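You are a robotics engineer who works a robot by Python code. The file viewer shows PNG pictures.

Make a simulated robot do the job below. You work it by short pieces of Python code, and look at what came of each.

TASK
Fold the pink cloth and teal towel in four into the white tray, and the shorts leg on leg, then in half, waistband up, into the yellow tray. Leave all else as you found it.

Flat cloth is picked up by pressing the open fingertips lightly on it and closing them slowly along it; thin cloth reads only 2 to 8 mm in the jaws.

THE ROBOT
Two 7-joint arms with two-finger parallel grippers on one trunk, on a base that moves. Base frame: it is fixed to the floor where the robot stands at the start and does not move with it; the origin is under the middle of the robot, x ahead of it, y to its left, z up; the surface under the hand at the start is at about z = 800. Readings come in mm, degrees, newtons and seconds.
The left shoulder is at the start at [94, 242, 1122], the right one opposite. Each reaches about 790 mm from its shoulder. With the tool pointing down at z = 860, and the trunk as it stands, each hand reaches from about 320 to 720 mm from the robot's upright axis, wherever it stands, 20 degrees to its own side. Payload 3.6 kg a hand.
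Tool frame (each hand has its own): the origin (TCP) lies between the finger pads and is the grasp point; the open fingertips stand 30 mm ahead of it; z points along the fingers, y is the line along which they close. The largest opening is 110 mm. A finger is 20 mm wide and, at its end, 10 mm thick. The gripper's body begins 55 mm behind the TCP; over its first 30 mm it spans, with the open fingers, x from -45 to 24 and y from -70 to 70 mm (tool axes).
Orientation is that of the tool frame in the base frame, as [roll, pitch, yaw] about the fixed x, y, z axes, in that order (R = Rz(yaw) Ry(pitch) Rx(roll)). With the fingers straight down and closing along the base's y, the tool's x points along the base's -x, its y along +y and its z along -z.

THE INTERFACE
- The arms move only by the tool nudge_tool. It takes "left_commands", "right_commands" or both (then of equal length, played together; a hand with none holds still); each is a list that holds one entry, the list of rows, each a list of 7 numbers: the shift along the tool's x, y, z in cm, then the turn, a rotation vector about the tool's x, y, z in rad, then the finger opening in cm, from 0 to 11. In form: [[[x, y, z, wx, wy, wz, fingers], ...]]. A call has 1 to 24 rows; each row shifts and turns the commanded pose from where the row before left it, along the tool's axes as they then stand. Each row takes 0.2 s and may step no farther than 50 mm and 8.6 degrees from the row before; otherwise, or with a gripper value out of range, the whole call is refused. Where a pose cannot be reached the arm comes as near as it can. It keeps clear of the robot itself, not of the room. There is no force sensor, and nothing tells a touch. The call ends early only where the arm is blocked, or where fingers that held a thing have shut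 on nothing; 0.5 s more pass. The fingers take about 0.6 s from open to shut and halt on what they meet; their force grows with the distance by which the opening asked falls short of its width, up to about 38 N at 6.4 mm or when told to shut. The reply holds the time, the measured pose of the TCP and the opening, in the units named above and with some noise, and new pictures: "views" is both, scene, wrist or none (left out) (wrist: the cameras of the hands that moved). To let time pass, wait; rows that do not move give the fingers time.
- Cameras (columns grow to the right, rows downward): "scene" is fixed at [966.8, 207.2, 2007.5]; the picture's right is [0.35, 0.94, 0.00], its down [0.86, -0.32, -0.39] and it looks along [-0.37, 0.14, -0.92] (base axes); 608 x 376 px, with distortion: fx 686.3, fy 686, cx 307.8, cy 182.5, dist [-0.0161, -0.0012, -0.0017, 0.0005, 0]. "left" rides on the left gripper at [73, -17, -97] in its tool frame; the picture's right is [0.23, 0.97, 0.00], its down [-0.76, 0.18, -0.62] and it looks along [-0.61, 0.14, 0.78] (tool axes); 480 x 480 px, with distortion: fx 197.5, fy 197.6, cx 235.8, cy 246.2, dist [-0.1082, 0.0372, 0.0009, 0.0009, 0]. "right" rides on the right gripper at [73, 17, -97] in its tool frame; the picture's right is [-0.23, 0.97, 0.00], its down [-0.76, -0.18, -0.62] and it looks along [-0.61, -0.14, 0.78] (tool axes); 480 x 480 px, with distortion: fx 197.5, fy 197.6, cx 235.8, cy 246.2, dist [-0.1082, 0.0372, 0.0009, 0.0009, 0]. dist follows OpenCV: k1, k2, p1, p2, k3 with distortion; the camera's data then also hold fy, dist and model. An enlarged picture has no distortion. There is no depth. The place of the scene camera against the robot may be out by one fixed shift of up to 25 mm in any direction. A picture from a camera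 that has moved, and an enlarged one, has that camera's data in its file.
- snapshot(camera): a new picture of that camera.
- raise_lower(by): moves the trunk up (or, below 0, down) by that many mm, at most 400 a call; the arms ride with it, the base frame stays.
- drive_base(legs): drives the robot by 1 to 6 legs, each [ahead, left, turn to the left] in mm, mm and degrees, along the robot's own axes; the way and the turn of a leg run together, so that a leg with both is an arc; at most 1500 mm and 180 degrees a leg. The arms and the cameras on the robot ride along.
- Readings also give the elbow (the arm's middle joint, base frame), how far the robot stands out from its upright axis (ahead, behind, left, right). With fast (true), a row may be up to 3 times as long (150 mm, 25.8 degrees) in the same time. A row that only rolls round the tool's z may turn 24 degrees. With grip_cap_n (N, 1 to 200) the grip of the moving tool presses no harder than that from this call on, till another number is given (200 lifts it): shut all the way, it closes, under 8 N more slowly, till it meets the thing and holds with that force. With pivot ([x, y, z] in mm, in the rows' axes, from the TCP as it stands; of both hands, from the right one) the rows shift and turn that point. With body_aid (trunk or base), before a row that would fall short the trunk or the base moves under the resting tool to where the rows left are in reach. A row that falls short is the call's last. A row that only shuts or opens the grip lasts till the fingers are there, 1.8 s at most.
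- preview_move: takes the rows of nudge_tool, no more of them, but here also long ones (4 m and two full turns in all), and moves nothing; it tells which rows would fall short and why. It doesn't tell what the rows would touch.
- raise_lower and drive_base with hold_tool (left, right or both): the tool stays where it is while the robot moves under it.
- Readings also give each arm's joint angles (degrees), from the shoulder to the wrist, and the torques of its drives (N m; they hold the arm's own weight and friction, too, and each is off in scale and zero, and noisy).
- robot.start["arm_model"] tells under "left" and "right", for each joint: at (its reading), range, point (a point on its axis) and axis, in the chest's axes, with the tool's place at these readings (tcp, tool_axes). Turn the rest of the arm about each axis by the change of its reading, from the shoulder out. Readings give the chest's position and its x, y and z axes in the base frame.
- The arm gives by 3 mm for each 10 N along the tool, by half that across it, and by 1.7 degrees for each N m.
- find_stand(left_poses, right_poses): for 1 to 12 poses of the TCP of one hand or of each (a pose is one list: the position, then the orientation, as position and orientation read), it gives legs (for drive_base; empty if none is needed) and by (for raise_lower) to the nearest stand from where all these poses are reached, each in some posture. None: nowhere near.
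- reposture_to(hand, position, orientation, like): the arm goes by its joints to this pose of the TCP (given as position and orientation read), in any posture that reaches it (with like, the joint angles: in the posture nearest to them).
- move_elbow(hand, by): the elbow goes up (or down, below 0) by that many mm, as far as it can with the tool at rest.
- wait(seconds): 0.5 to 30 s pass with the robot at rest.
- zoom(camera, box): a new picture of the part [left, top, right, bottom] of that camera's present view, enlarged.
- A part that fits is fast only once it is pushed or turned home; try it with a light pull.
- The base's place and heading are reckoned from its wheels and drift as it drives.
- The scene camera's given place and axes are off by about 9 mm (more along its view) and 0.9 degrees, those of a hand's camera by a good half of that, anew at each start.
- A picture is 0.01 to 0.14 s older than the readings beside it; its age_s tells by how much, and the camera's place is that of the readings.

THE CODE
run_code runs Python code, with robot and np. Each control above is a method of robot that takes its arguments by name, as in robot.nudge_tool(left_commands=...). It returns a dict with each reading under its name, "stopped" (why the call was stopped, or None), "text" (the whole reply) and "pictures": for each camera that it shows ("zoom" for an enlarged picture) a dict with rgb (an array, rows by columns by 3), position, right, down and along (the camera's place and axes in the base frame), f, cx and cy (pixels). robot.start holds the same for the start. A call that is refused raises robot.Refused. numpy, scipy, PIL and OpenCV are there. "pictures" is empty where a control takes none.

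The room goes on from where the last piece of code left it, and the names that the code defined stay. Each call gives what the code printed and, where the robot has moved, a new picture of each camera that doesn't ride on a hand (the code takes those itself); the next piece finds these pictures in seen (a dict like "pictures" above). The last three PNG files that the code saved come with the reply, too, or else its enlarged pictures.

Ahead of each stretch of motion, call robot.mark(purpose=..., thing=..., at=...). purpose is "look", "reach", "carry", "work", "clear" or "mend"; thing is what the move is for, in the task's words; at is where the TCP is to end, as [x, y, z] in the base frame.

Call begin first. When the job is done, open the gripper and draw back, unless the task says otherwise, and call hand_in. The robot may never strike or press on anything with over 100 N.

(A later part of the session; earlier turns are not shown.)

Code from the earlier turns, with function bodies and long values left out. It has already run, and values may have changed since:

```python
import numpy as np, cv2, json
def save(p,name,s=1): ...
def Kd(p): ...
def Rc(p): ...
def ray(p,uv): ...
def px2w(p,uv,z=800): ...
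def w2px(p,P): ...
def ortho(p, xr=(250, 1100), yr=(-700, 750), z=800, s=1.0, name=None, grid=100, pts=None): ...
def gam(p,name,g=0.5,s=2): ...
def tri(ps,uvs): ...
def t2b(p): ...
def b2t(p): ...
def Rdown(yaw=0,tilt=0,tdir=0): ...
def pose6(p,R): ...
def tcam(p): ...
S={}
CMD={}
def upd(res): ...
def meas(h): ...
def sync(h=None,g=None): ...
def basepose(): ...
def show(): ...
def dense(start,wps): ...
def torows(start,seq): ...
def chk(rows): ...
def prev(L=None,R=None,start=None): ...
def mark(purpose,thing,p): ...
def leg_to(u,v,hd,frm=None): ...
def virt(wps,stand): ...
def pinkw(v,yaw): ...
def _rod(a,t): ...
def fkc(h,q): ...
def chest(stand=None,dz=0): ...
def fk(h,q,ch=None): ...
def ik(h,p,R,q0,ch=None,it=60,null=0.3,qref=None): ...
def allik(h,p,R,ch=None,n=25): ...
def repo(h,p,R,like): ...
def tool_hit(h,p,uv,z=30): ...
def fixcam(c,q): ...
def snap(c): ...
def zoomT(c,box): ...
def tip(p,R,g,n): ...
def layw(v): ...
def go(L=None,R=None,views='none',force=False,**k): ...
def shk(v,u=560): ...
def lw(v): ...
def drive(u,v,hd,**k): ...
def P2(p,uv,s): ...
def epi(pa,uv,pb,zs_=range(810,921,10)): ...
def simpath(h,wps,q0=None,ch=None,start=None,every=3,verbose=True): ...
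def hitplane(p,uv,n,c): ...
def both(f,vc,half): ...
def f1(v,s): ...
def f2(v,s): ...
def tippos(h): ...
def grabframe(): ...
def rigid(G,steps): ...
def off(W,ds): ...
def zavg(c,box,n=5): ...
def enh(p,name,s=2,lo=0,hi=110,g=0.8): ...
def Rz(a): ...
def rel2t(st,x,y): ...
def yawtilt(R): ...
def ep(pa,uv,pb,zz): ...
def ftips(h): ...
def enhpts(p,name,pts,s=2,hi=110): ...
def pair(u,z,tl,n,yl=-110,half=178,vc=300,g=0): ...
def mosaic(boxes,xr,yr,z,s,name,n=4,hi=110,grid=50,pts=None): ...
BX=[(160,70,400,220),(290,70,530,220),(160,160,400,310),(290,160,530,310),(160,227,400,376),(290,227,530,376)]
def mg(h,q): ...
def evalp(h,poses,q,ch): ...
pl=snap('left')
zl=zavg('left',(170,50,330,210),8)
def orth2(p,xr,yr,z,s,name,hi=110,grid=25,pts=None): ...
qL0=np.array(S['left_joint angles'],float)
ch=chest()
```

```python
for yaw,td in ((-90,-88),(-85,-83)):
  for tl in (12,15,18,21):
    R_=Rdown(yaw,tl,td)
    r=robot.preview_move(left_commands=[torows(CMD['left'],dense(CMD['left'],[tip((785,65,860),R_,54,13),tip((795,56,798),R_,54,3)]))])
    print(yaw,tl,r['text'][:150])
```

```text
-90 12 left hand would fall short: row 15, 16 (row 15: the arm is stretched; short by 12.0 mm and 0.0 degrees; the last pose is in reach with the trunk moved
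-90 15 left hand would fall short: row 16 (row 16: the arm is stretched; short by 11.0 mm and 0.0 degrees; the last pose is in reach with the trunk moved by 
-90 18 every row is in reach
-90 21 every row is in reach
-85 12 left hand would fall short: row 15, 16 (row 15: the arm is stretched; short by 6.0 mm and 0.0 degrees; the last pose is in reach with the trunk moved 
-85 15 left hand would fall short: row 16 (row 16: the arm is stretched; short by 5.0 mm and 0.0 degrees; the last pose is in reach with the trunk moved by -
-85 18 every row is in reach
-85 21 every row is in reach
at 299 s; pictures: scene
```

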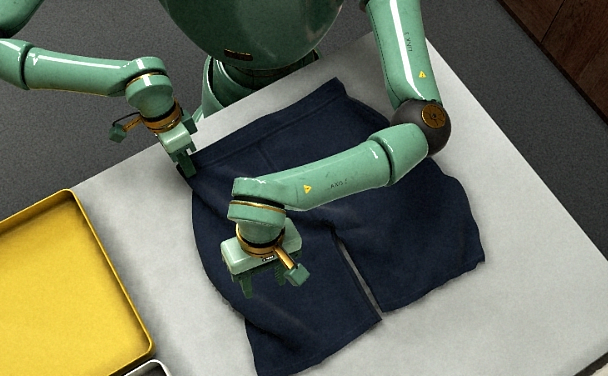

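```python
Rh=Rdown(-90,20,-88)
mark('reach','shorts',(793,67,832))
go(L=[tip((775,78,875),Rdown(-105,20,-80),50,10),tip((793,57,816),Rh,50,4)]); show()
zl=zavg('left',(130,110,350,330),6)
T=np.array([793,57,803.4]); FP=[T+Rh@np.array([x,y,0]) for x in(-10,10) for y in (-35,-25,25,35)]
enhpts(zl,'l.png',FP)
zs=zavg('scene',(205,296,325,376),6); enhpts(zs,'z.png',ftips('left'),s=1.6,hi=130)
```

```text
left p [792.1  67.1 844.6] cmd [792.6  67.3 844.2] dR 0.2 w 49.0 q [85.1, 14.7, -63.0, 33.9, 96.3, -84.2, -7.2] elb [ 624.  369. 1045.]
right p [410.9 115.4 849.9] cmd [411.  115.2 849.9] dR 0.0 w 3.0 q [86.8, 30.8, -94.6, 125.5, 79.2, -87.0, -10.9] elb [ 133.  -92. 1046.]
t 302.3 base [134.4 433.8 -44.5] chest [ 190.  381. 1126.] stopped None
at 302 s; pictures: scene, l.png, z.png
```

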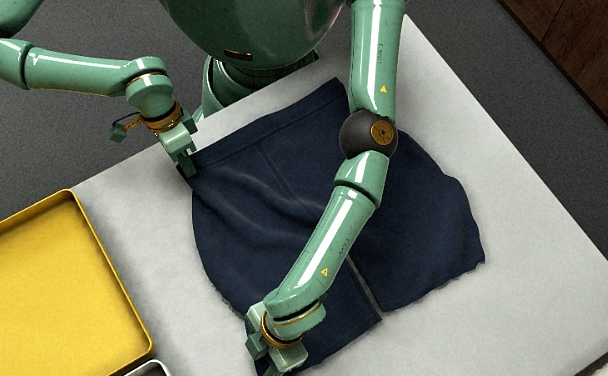

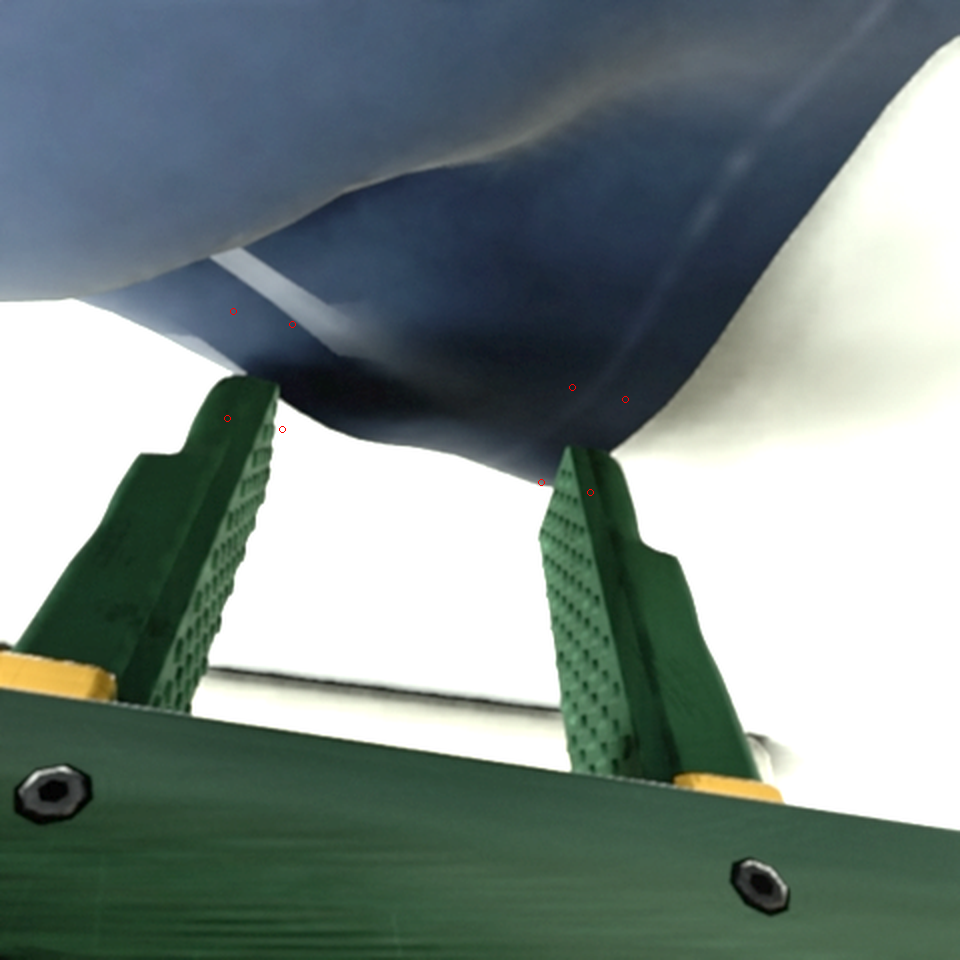

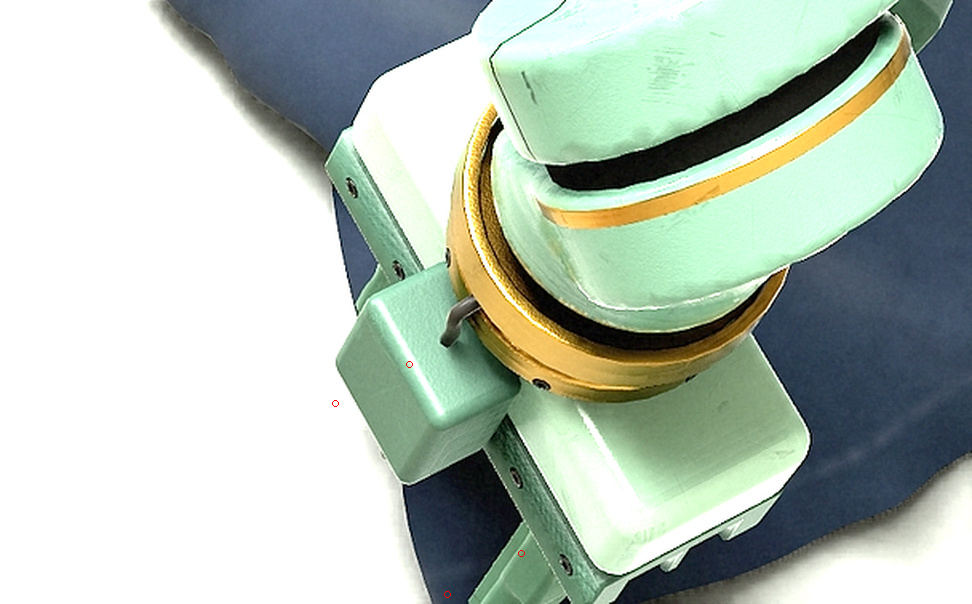

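```python
cx,cy=793,57.5
go(L=[tip((cx,cy,800.5),Rh,50,3)])
m=meas('left')[0]; d=m-CMD['left'][0]; print(m.round(1),d.round(1))
zt=800.5
while d[2]<2.8 and zt>794:
    zt-=max(1.2,min(2.5,3.3-d[2])); go(L=[tip((cx,cy,zt),Rh,50,1)]); m=meas('left')[0]; d=m-CMD['left'][0]; print(zt,m.round(1),d.round(1))
zl=zavg('left',(130,110,350,330),4); enh(zl,'l.png',2)
```

```text
[791.8  67.6 829.5] [-0.9 -0.1  0.8]
798.0092213764228 [792.1  67.7 829.1] [-0.6 -0.1  2.9]
at 304 s; pictures: scene, l.png
```

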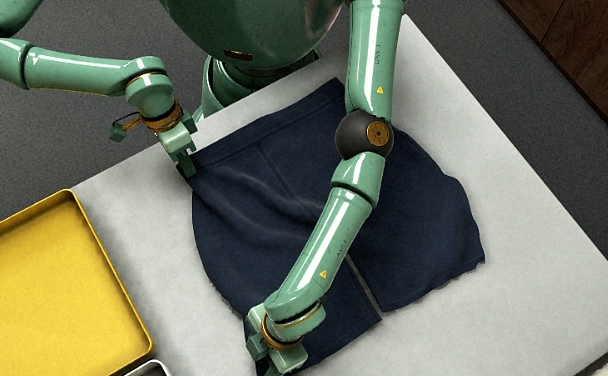

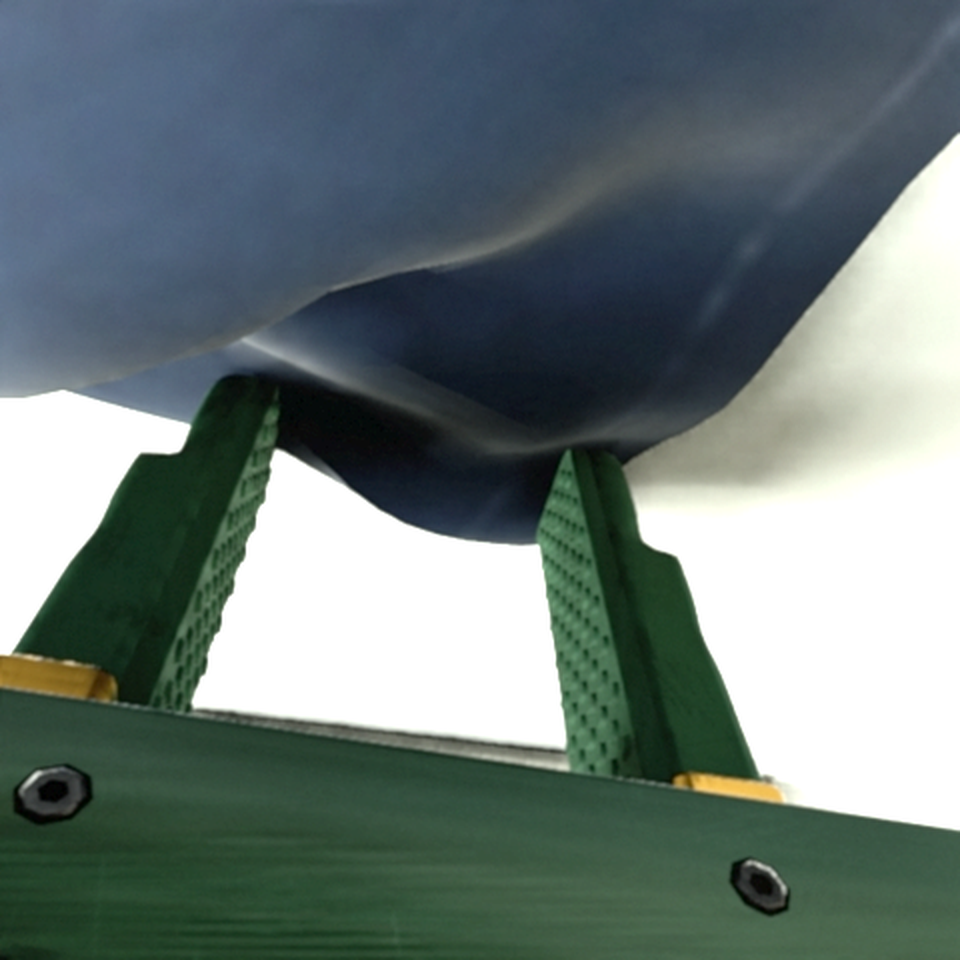

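```python
go(L=[tip((cx,cy,797.6),Rh,0,8)]); show()
zl=zavg('left',(130,110,350,330),4); enh(zl,'l.png',2)
```

```text
left p [792.5  67.8 829. ] cmd [792.6  67.8 825.8] dR 0.2 w 6.5 q [84.1, 13.5, -62.4, 30.9, 95.4, -81.8, -10.4] elb [ 620.  364. 1040.]
right p [410.3 115.5 849.7] cmd [411.  115.2 849.9] dR 0.0 w 3.0 q [86.8, 30.8, -94.6, 125.5, 79.2, -87.0, -10.9] elb [ 133.  -92. 1046.]
t 311.7 base [134.4 433.8 -44.5] chest [ 190.  381. 1126.] stopped None
at 312 s; pictures: scene, l.png
```

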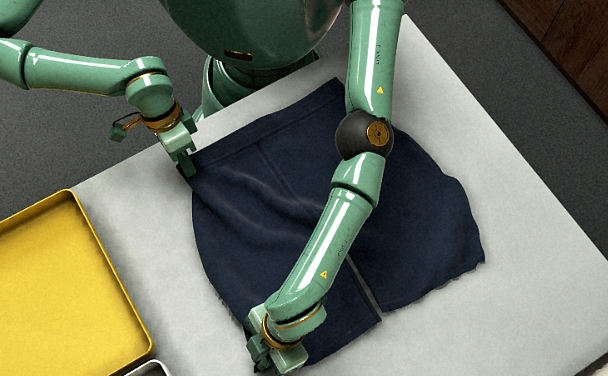

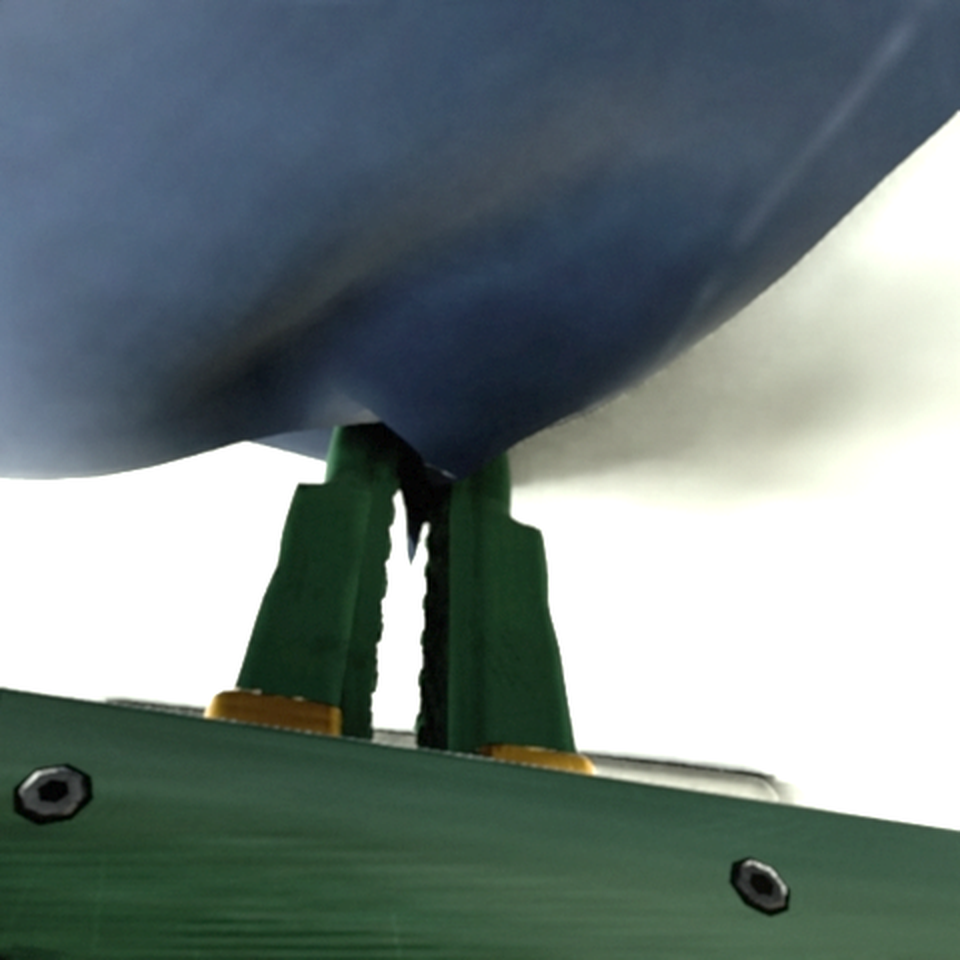

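```python
WL=[tip((800,62,840),Rdown(-90,20,-88),0,3),tip((815,85,960),Rdown(-90,26,-75),0,5),tip((820,105,1065),Rdown(-90,35,-70),0,5)]
WR=[tip((422,114,845),Rdown(100,25,0),0,3),tip((420,112,930),Rdown(135,32,0),0,5),tip((420,112,1015),Rdown(168,38,0),0,5)]
simpath('left',WL); simpath('right',WR)
r=prev(WL,WR)
if 'every row' in r['text']:
    mark('work','shorts',WL[-1][0])
    go(L=WL,R=WR); show()
    im=mosaic(BX,(350,920),(0,600),808,1.8,'o.png',hi=100)
    enh(snap('left'),'l.png',2,hi=130); enh(snap('right'),'r.png',2,hi=130)
```

```text
left 2 [800.  72. 868.] [ 86.  15. -56.  35.  94. -89.  -6.] e0 el [ 627.  371. 1051.] mg 33
   left 7 [812.  98. 987.] [  90.   27.  -53.   58.   97. -100.    9.] e0 el [ 660.  424. 1077.] mg 50
   left 12 [ 814.  121. 1090.] [  96.   34.  -53.   69.  101. -101.   14.] e0 el [ 676.  460. 1113.] mg 57
   right 2 [409. 114. 872.] [ 86.  32. -90. 128.  81. -91. -20.] e0 el [ 126.  -93. 1043.] mg 16
   right 7 [404. 112. 955.] [ 94.  36. -83. 135.  88. -93. -51.] e0 el [ 114. -105. 1088.] mg 9
   right 12 [ 402.  112. 1039.] [105.  38. -77. 137.  98. -92. -83.] e0 el [ 103. -109. 1142.] mg 7
left (13, np.float64(26.5), np.float64(1.9))
right (13, np.float64(18.8), np.float64(7.1))
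every row is in reach
left p [ 813.5  121.6 1089.8] cmd [ 814.1  121.2 1089.6] dR 0.2 w 3.4 q [99.9, 36.1, -60.0, 69.5, 104.5, -97.6, 13.9] elb [ 678.  469. 1125.]
right p [ 401.6  112.2 1038.4] cmd [ 401.5  112.  1038.6] dR 0.3 w 3.0 q [109.6, 38.3, -81.6, 137.9, 96.8, -87.4, -82.8] elb [ 100. -108. 1160.]
t 314.8 base [134.4 433.8 -44.5] chest [ 191.  381. 1125.] stopped None
at 316 s; pictures: scene, o.png, l.png, r.png
```

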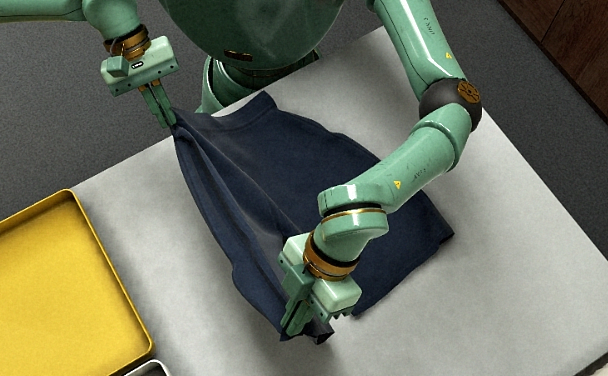

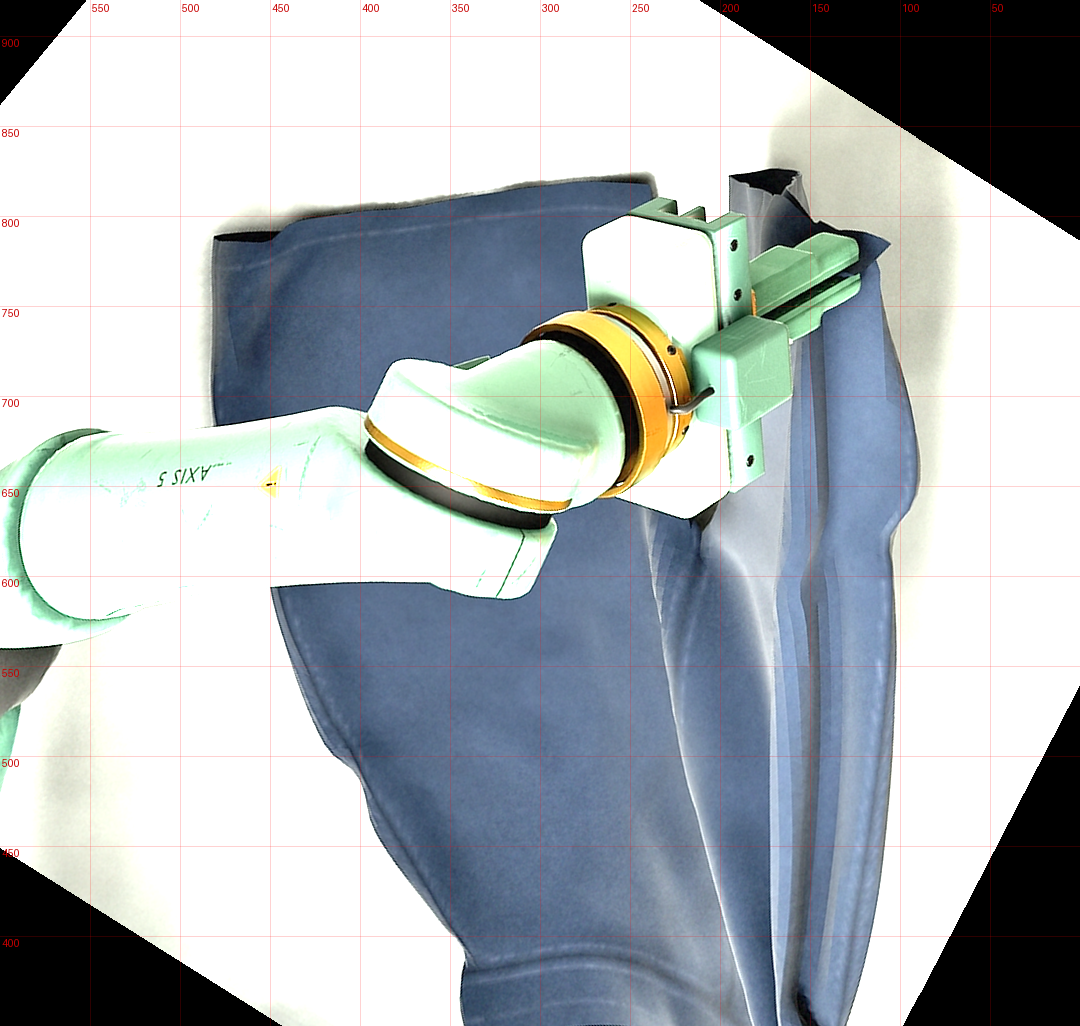

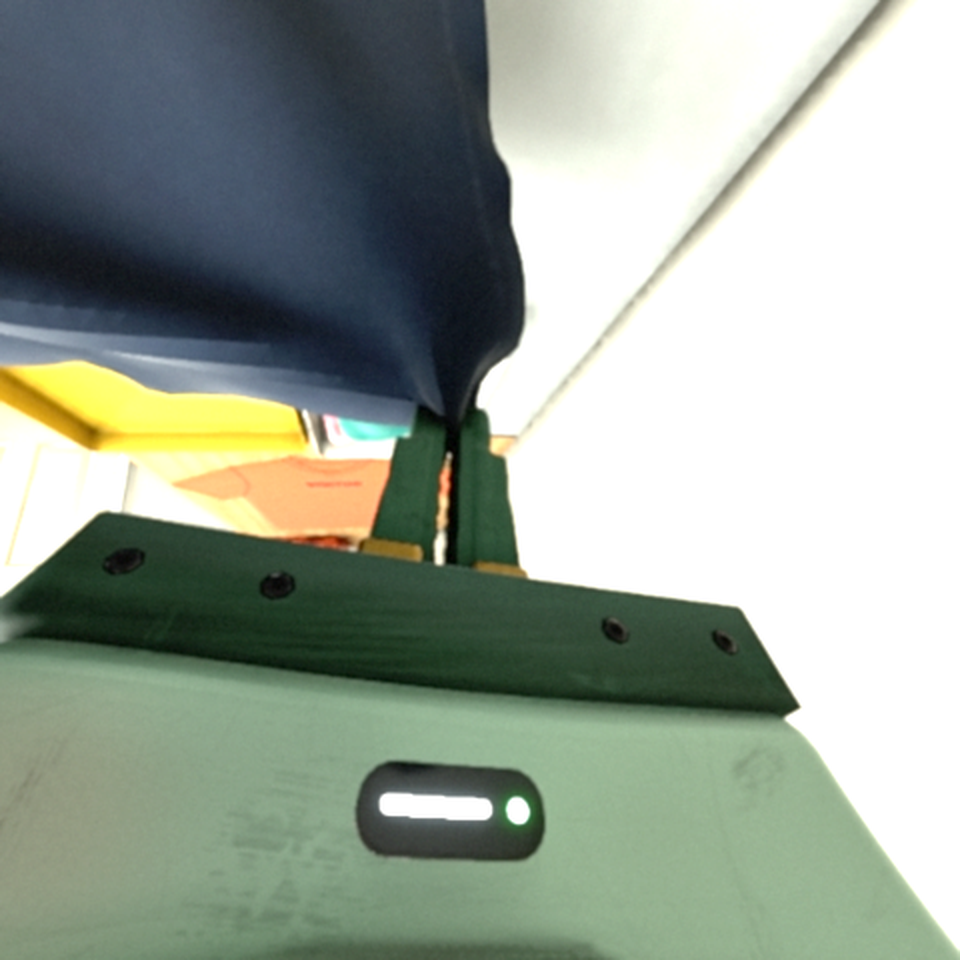

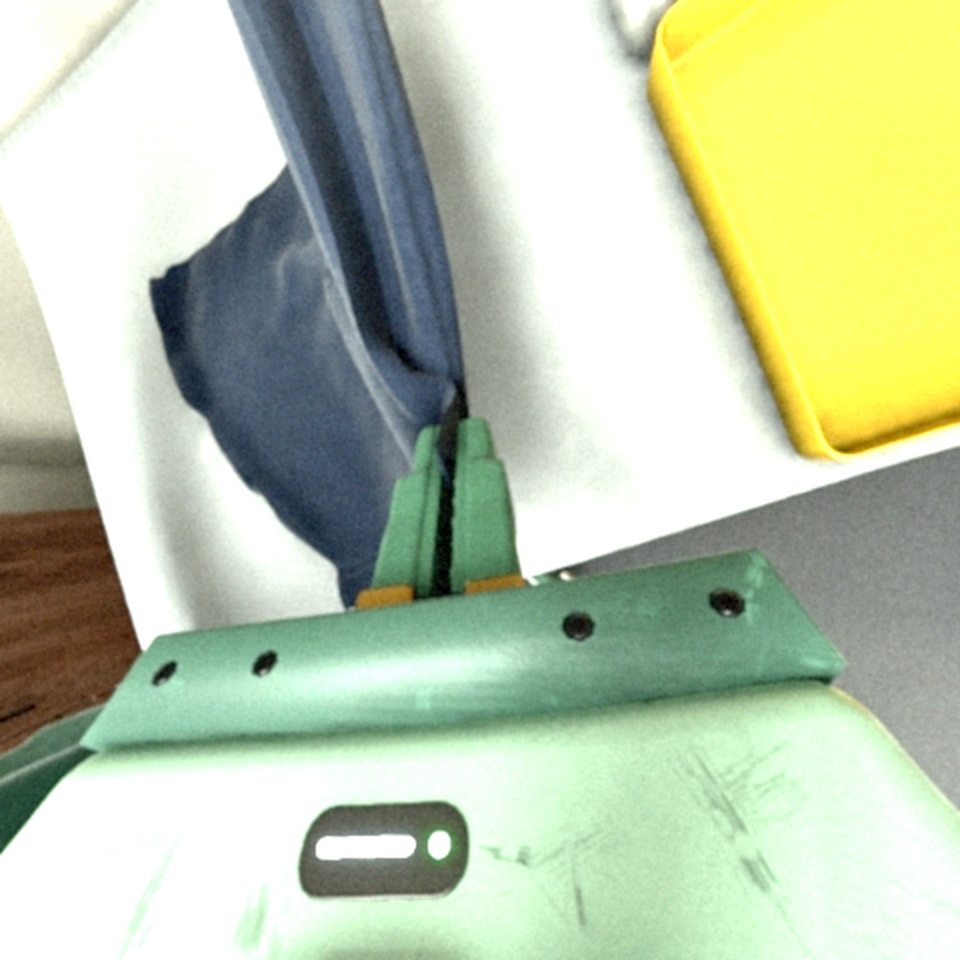

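```python
im=mosaic([(130,60,370,210),(230,60,470,210),(160,160,400,310),(290,160,530,310),(160,227,400,376)],(280,880),(0,560),806,1.7,'o.png',hi=100)
zs=zavg('scene',(150,80,370,360),6); enh(zs,'z.png',2,hi=100)
zr=zavg('right',(60,0,300,240),4); enh(zr,'r.png',2,hi=110)
```

```text
at 316 s; pictures: o.png, z.png, r.png
```

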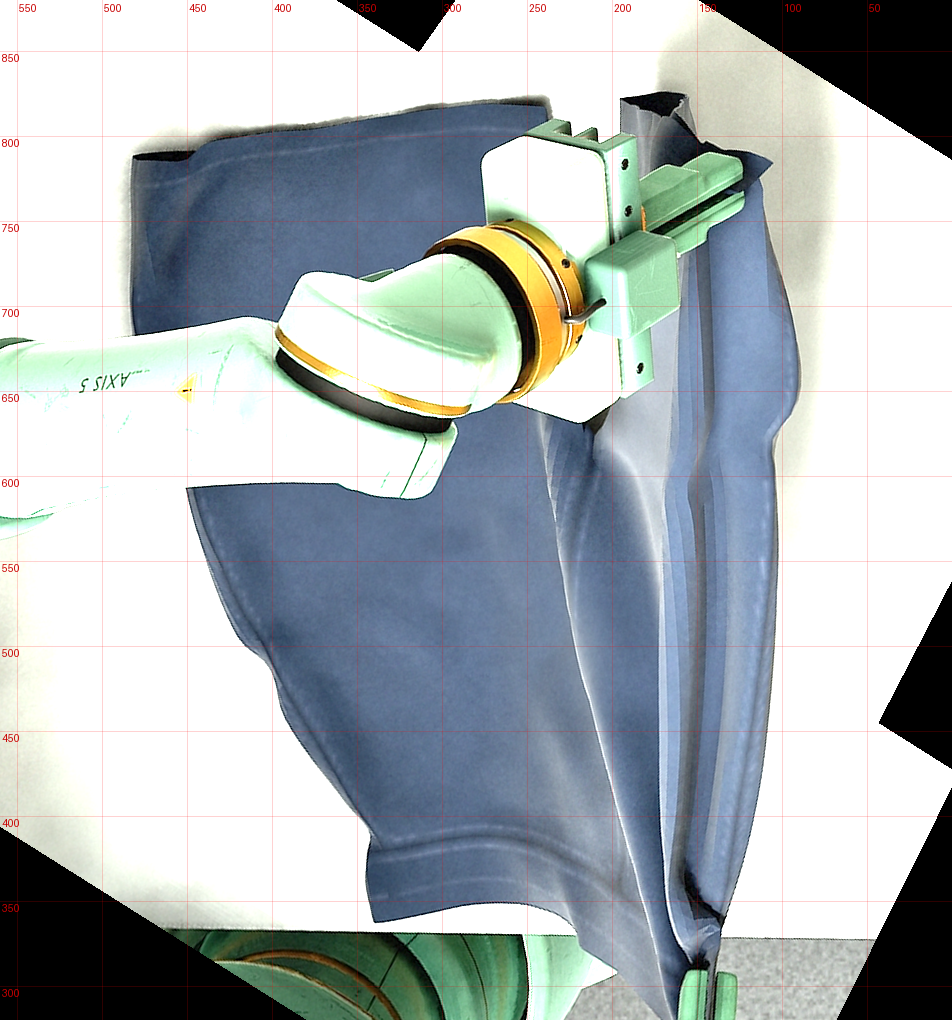

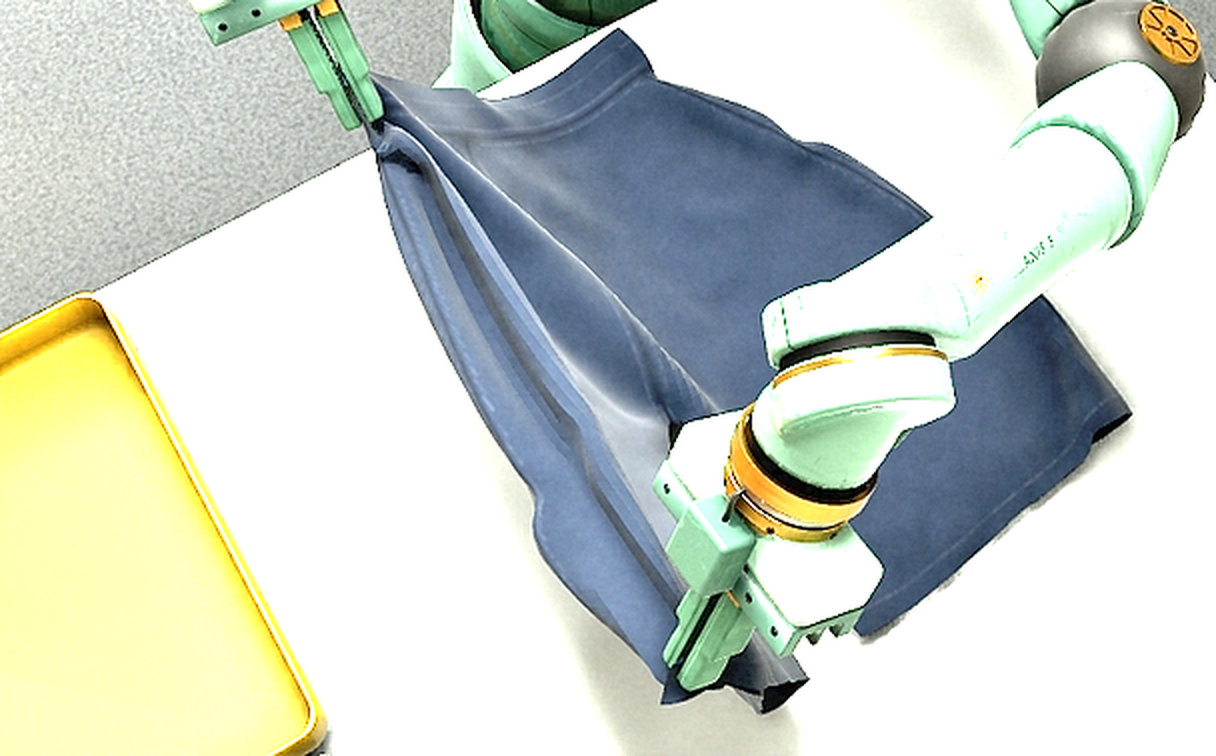

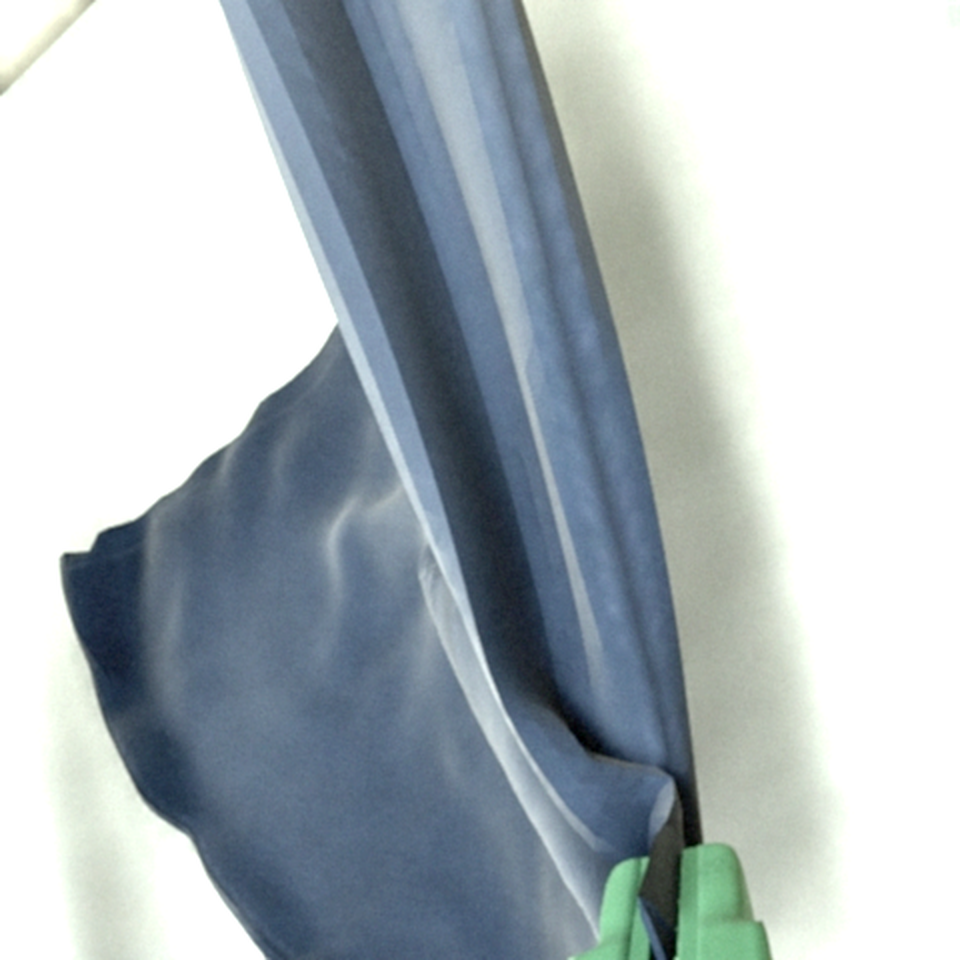

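```python
WL=[tip((805,170,1050),Rdown(-86,35,-75),0,3),tip((795,222,1030),Rdown(-82,35,-78),0,2),tip((780,345,935),Rdown(-80,33,-80),0,6),tip((765,455,825),Rdown(-80,30,-80),0,6)]
WR=[tip((408,140,992),Rdown(178,33,5),0,3),tip((398,162,972),Rdown(185,30,8),0,2),tip((382,248,905),Rdown(198,20,10),0,6),tip((366,325,825),Rdown(205,12,10),0,6)]
simpath('right',WR); r=prev(WL,WR)
def pose6t(P,R): return [float(a) for a in pose6(np.array(P)-30*R[:,2],R)]
print(robot.find_stand(left_poses=[[float(a) for a in pose6(w[0],w[1])] for w in WL[1:]],right_poses=[[float(a) for a in pose6(w[0],w[1])] for w in WR[1:]])['text'])
```

```text
right 2 [ 392.  139. 1017.] [108.  35. -82. 138. 100. -89. -89.] e0 el [ 120. -105. 1152.] mg 6
   right 4 [383. 160. 998.] [107.  31. -84. 140. 100. -91. -91.] e0 el [ 138. -100. 1146.] mg 4
   right 10 [372. 246. 933.] [105.  11. -94. 137.  99. -95. -86.] e0 el [ 236.  -44. 1137.] mg 7
   right 16 [360. 324. 854.] [  94.   -7. -103.  127.   95. -101.  -82.] e0 el [ 296.   30. 1071.] mg 16
left (17, np.float64(28.6), np.float64(2.4))
right (17, np.float64(18.9), np.float64(3.7))
right hand would fall short: row 11, 12, 13, 14, 15, 16, 17 (row 11: the arm would meet the robot's body; short by 5.0 mm and 1.0 degrees; the last pose is in reach with the trunk moved by 150.0 mm; with body_aid the robot looks for a place from which the rows are in reach)
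legs: [[-75.0, 0.0, 0.0], [0.0, 0.0, -15.0]]
by: 0.0
at 316 s; pictures: scene
```

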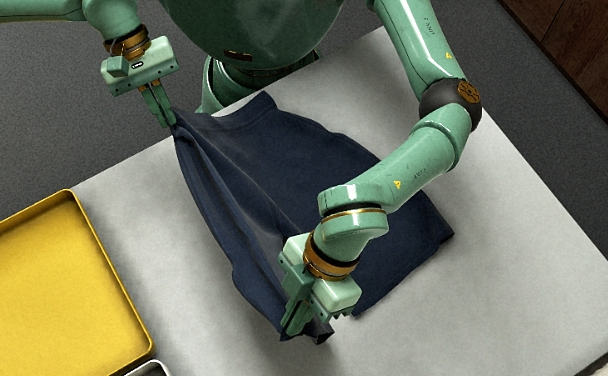

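```python
ch=chest((40,490,-36))
print(evalp('left',[((795,222,1030),Rdown(-82,35,-70)),((765,455,825),Rdown(-80,30,-80))],S['left_joint angles'],ch),evalp('right',[((398,162,972),Rdown(185,30,8)),((366,325,825),Rdown(214,20,10))],S['right_joint angles'],ch))
WL1=[tip((808,165,1050),Rdown(-86,35,-70),0,3),tip((795,220,1030),Rdown(-82,35,-68),0,3)]
WR1=[tip((410,138,992),Rdown(178,33,5),0,3),tip((400,160,974),Rdown(185,29,8),0,3)]
mark('work','shorts',WL1[-1][0])
go(L=WL1,R=WR1)
drive(40,490,-36,hold_tool='both'); CMD['left'][2]=0; CMD['right'][2]=0; show()
print(tippos('left'),tippos('right'))
BX2=[(130,60,370,210),(230,60,470,210),(160,160,400,310),(290,160,530,310),(160,227,400,376)]
im=mosaic(BX2,(280,880),(0,560),806,1.7,'o.png',hi=100)
zs=zavg('scene',(150,60,470,360),4); enhpts(zs,'z.png',np.r_[ftips('left'),ftips('right')],hi=110)
zr=zavg('right',(0,0,480,400),3); enh(zr,'r.png',2,hi=110)
```

```text
[(0, 43, 4), (0, 58, 5)] [(0, 19, 4), (0, 20, 4)]
left p [ 786.1  234.7 1054.4] cmd [ 786.1  234.7 1054.4] dR 0.0 w 3.4 q [99.2, 24.2, -57.2, 46.5, 101.2, -91.2, -1.3] elb [ 560.  541. 1122.]
right p [383.1 157.6 999.7] cmd [383.1 157.6 999.7] dR 0.0 w 3.0 q [104.7, 38.7, -83.7, 123.8, 102.4, -87.5, -108.4] elb [  82.  -53. 1136.]
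t 321.1 base [ 39.1 493.2 -36.3] chest [ 102.  447. 1125.] stopped None
[ 792.38834737  218.63349048 1029.82692895] [397.53063393 159.68824047 973.47435595]
at 322 s; pictures: scene, o.png, z.png, r.png
```

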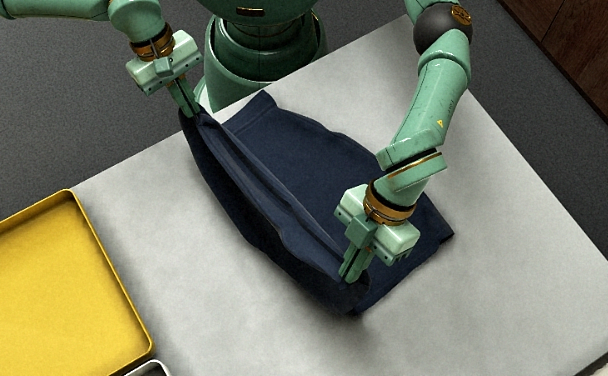

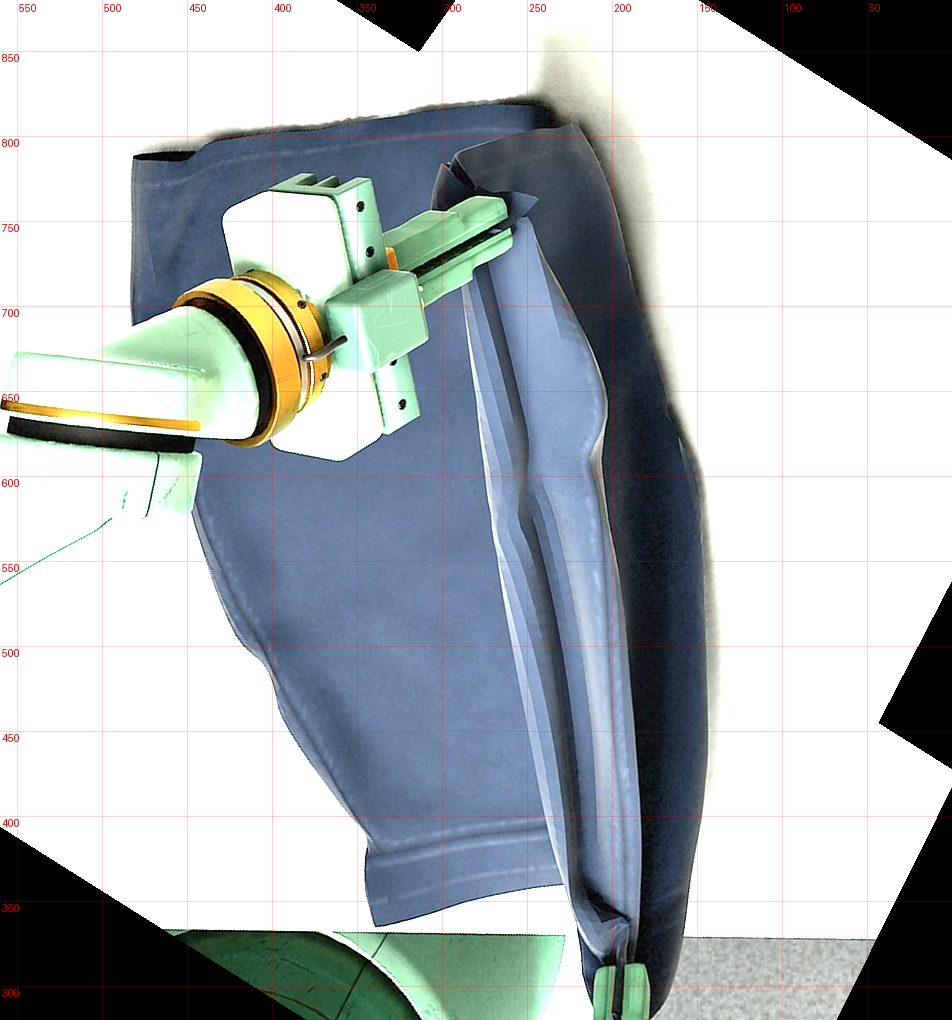

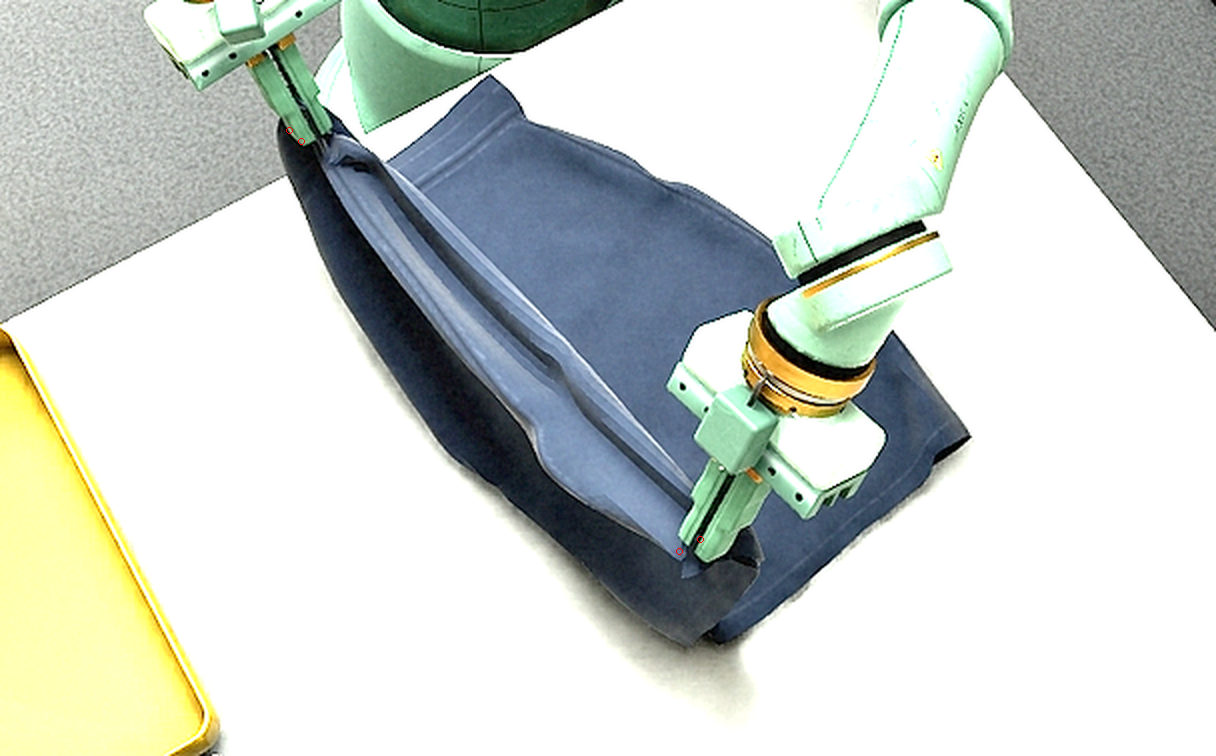

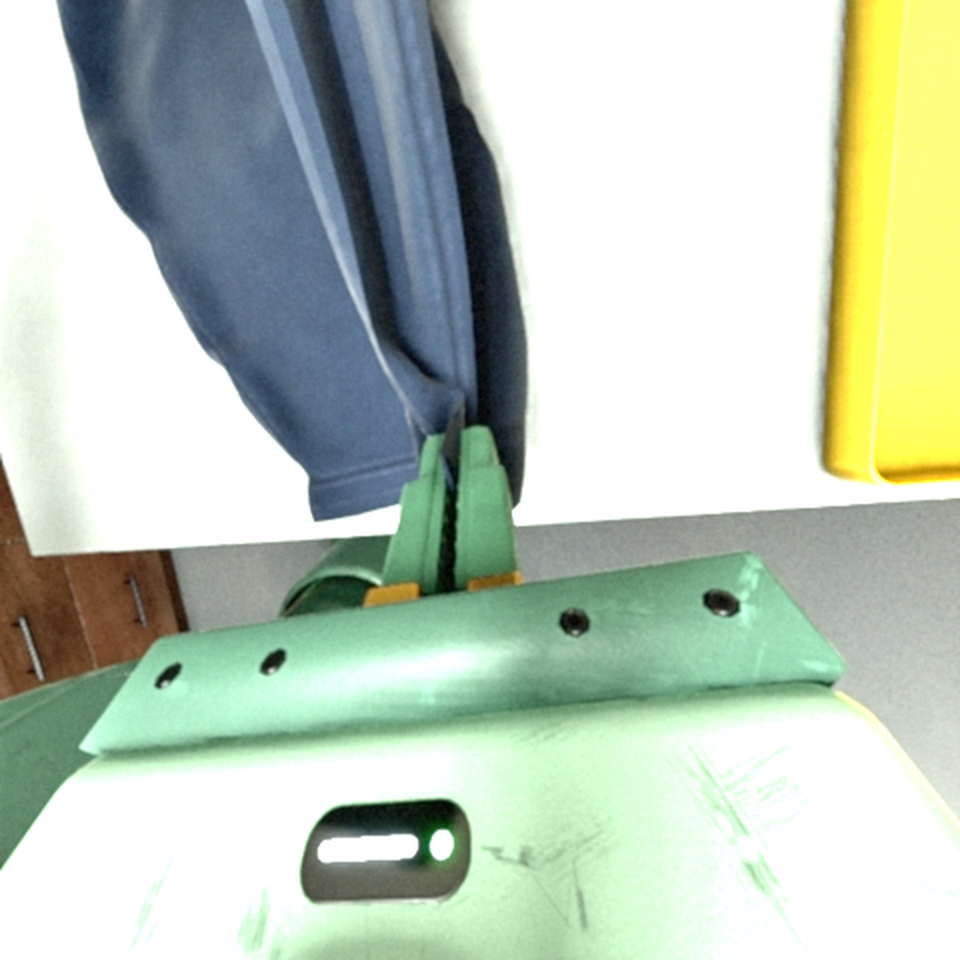

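```python
pr=snap('right'); print(px2w(pr,[P2(pr,(315,520),2),P2(pr,(310,482),2)],806).round())
WL2=[tip((785,310,1012),Rdown(-81,34,-72),0,4),tip((774,390,955),Rdown(-80,33,-76),0,4),tip((767,440,880),Rdown(-80,31,-80),0,4)]
WR2=[tip((386,222,960),Rdown(198,26,10),0,4),tip((375,278,920),Rdown(208,23,10),0,4),tip((368,312,868),Rdown(214,21,10),0,4)]
r=prev(WL2+[tip((765,458,822),Rdown(-80,30,-80),0,3)],WR2+[tip((364,324,820),Rdown(214,20,10),0,3)])
if 'every row' in r['text']:
    mark('work','shorts',WL2[-1][0])
    go(L=WL2,R=WR2); show()
    im=mosaic(BX2,(280,880),(0,560),815,1.7,'o.png',hi=100)
    enh(snap('left'),'l.png',2,hi=110); enh(snap('right'),'r.png',2,hi=110)
```

```text
[[339. 327. 806.]
 [373. 325. 806.]]
left (15, np.float64(25.9), np.float64(0.7))
right (15, np.float64(18.2), np.float64(3.3))
every row is in reach
left p [762.9 455.2 905.3] cmd [764.3 455.2 905.7] dR 0.4 w 3.4 q [68.5, 61.1, -50.1, 80.7, 113.7, -83.4, -8.7] elb [ 539.  751. 1043.]
right p [358.8 311.3 896.9] cmd [357.4 310.1 896. ] dR 0.2 w 3.0 q [98.8, 12.6, -97.0, 125.9, 90.8, -92.9, -105.9] elb [ 200.   25. 1100.]
t 324.6 base [ 39.1 493.2 -36.3] chest [ 102.  447. 1125.] stopped None
at 325 s; pictures: scene, o.png, l.png, r.png
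```

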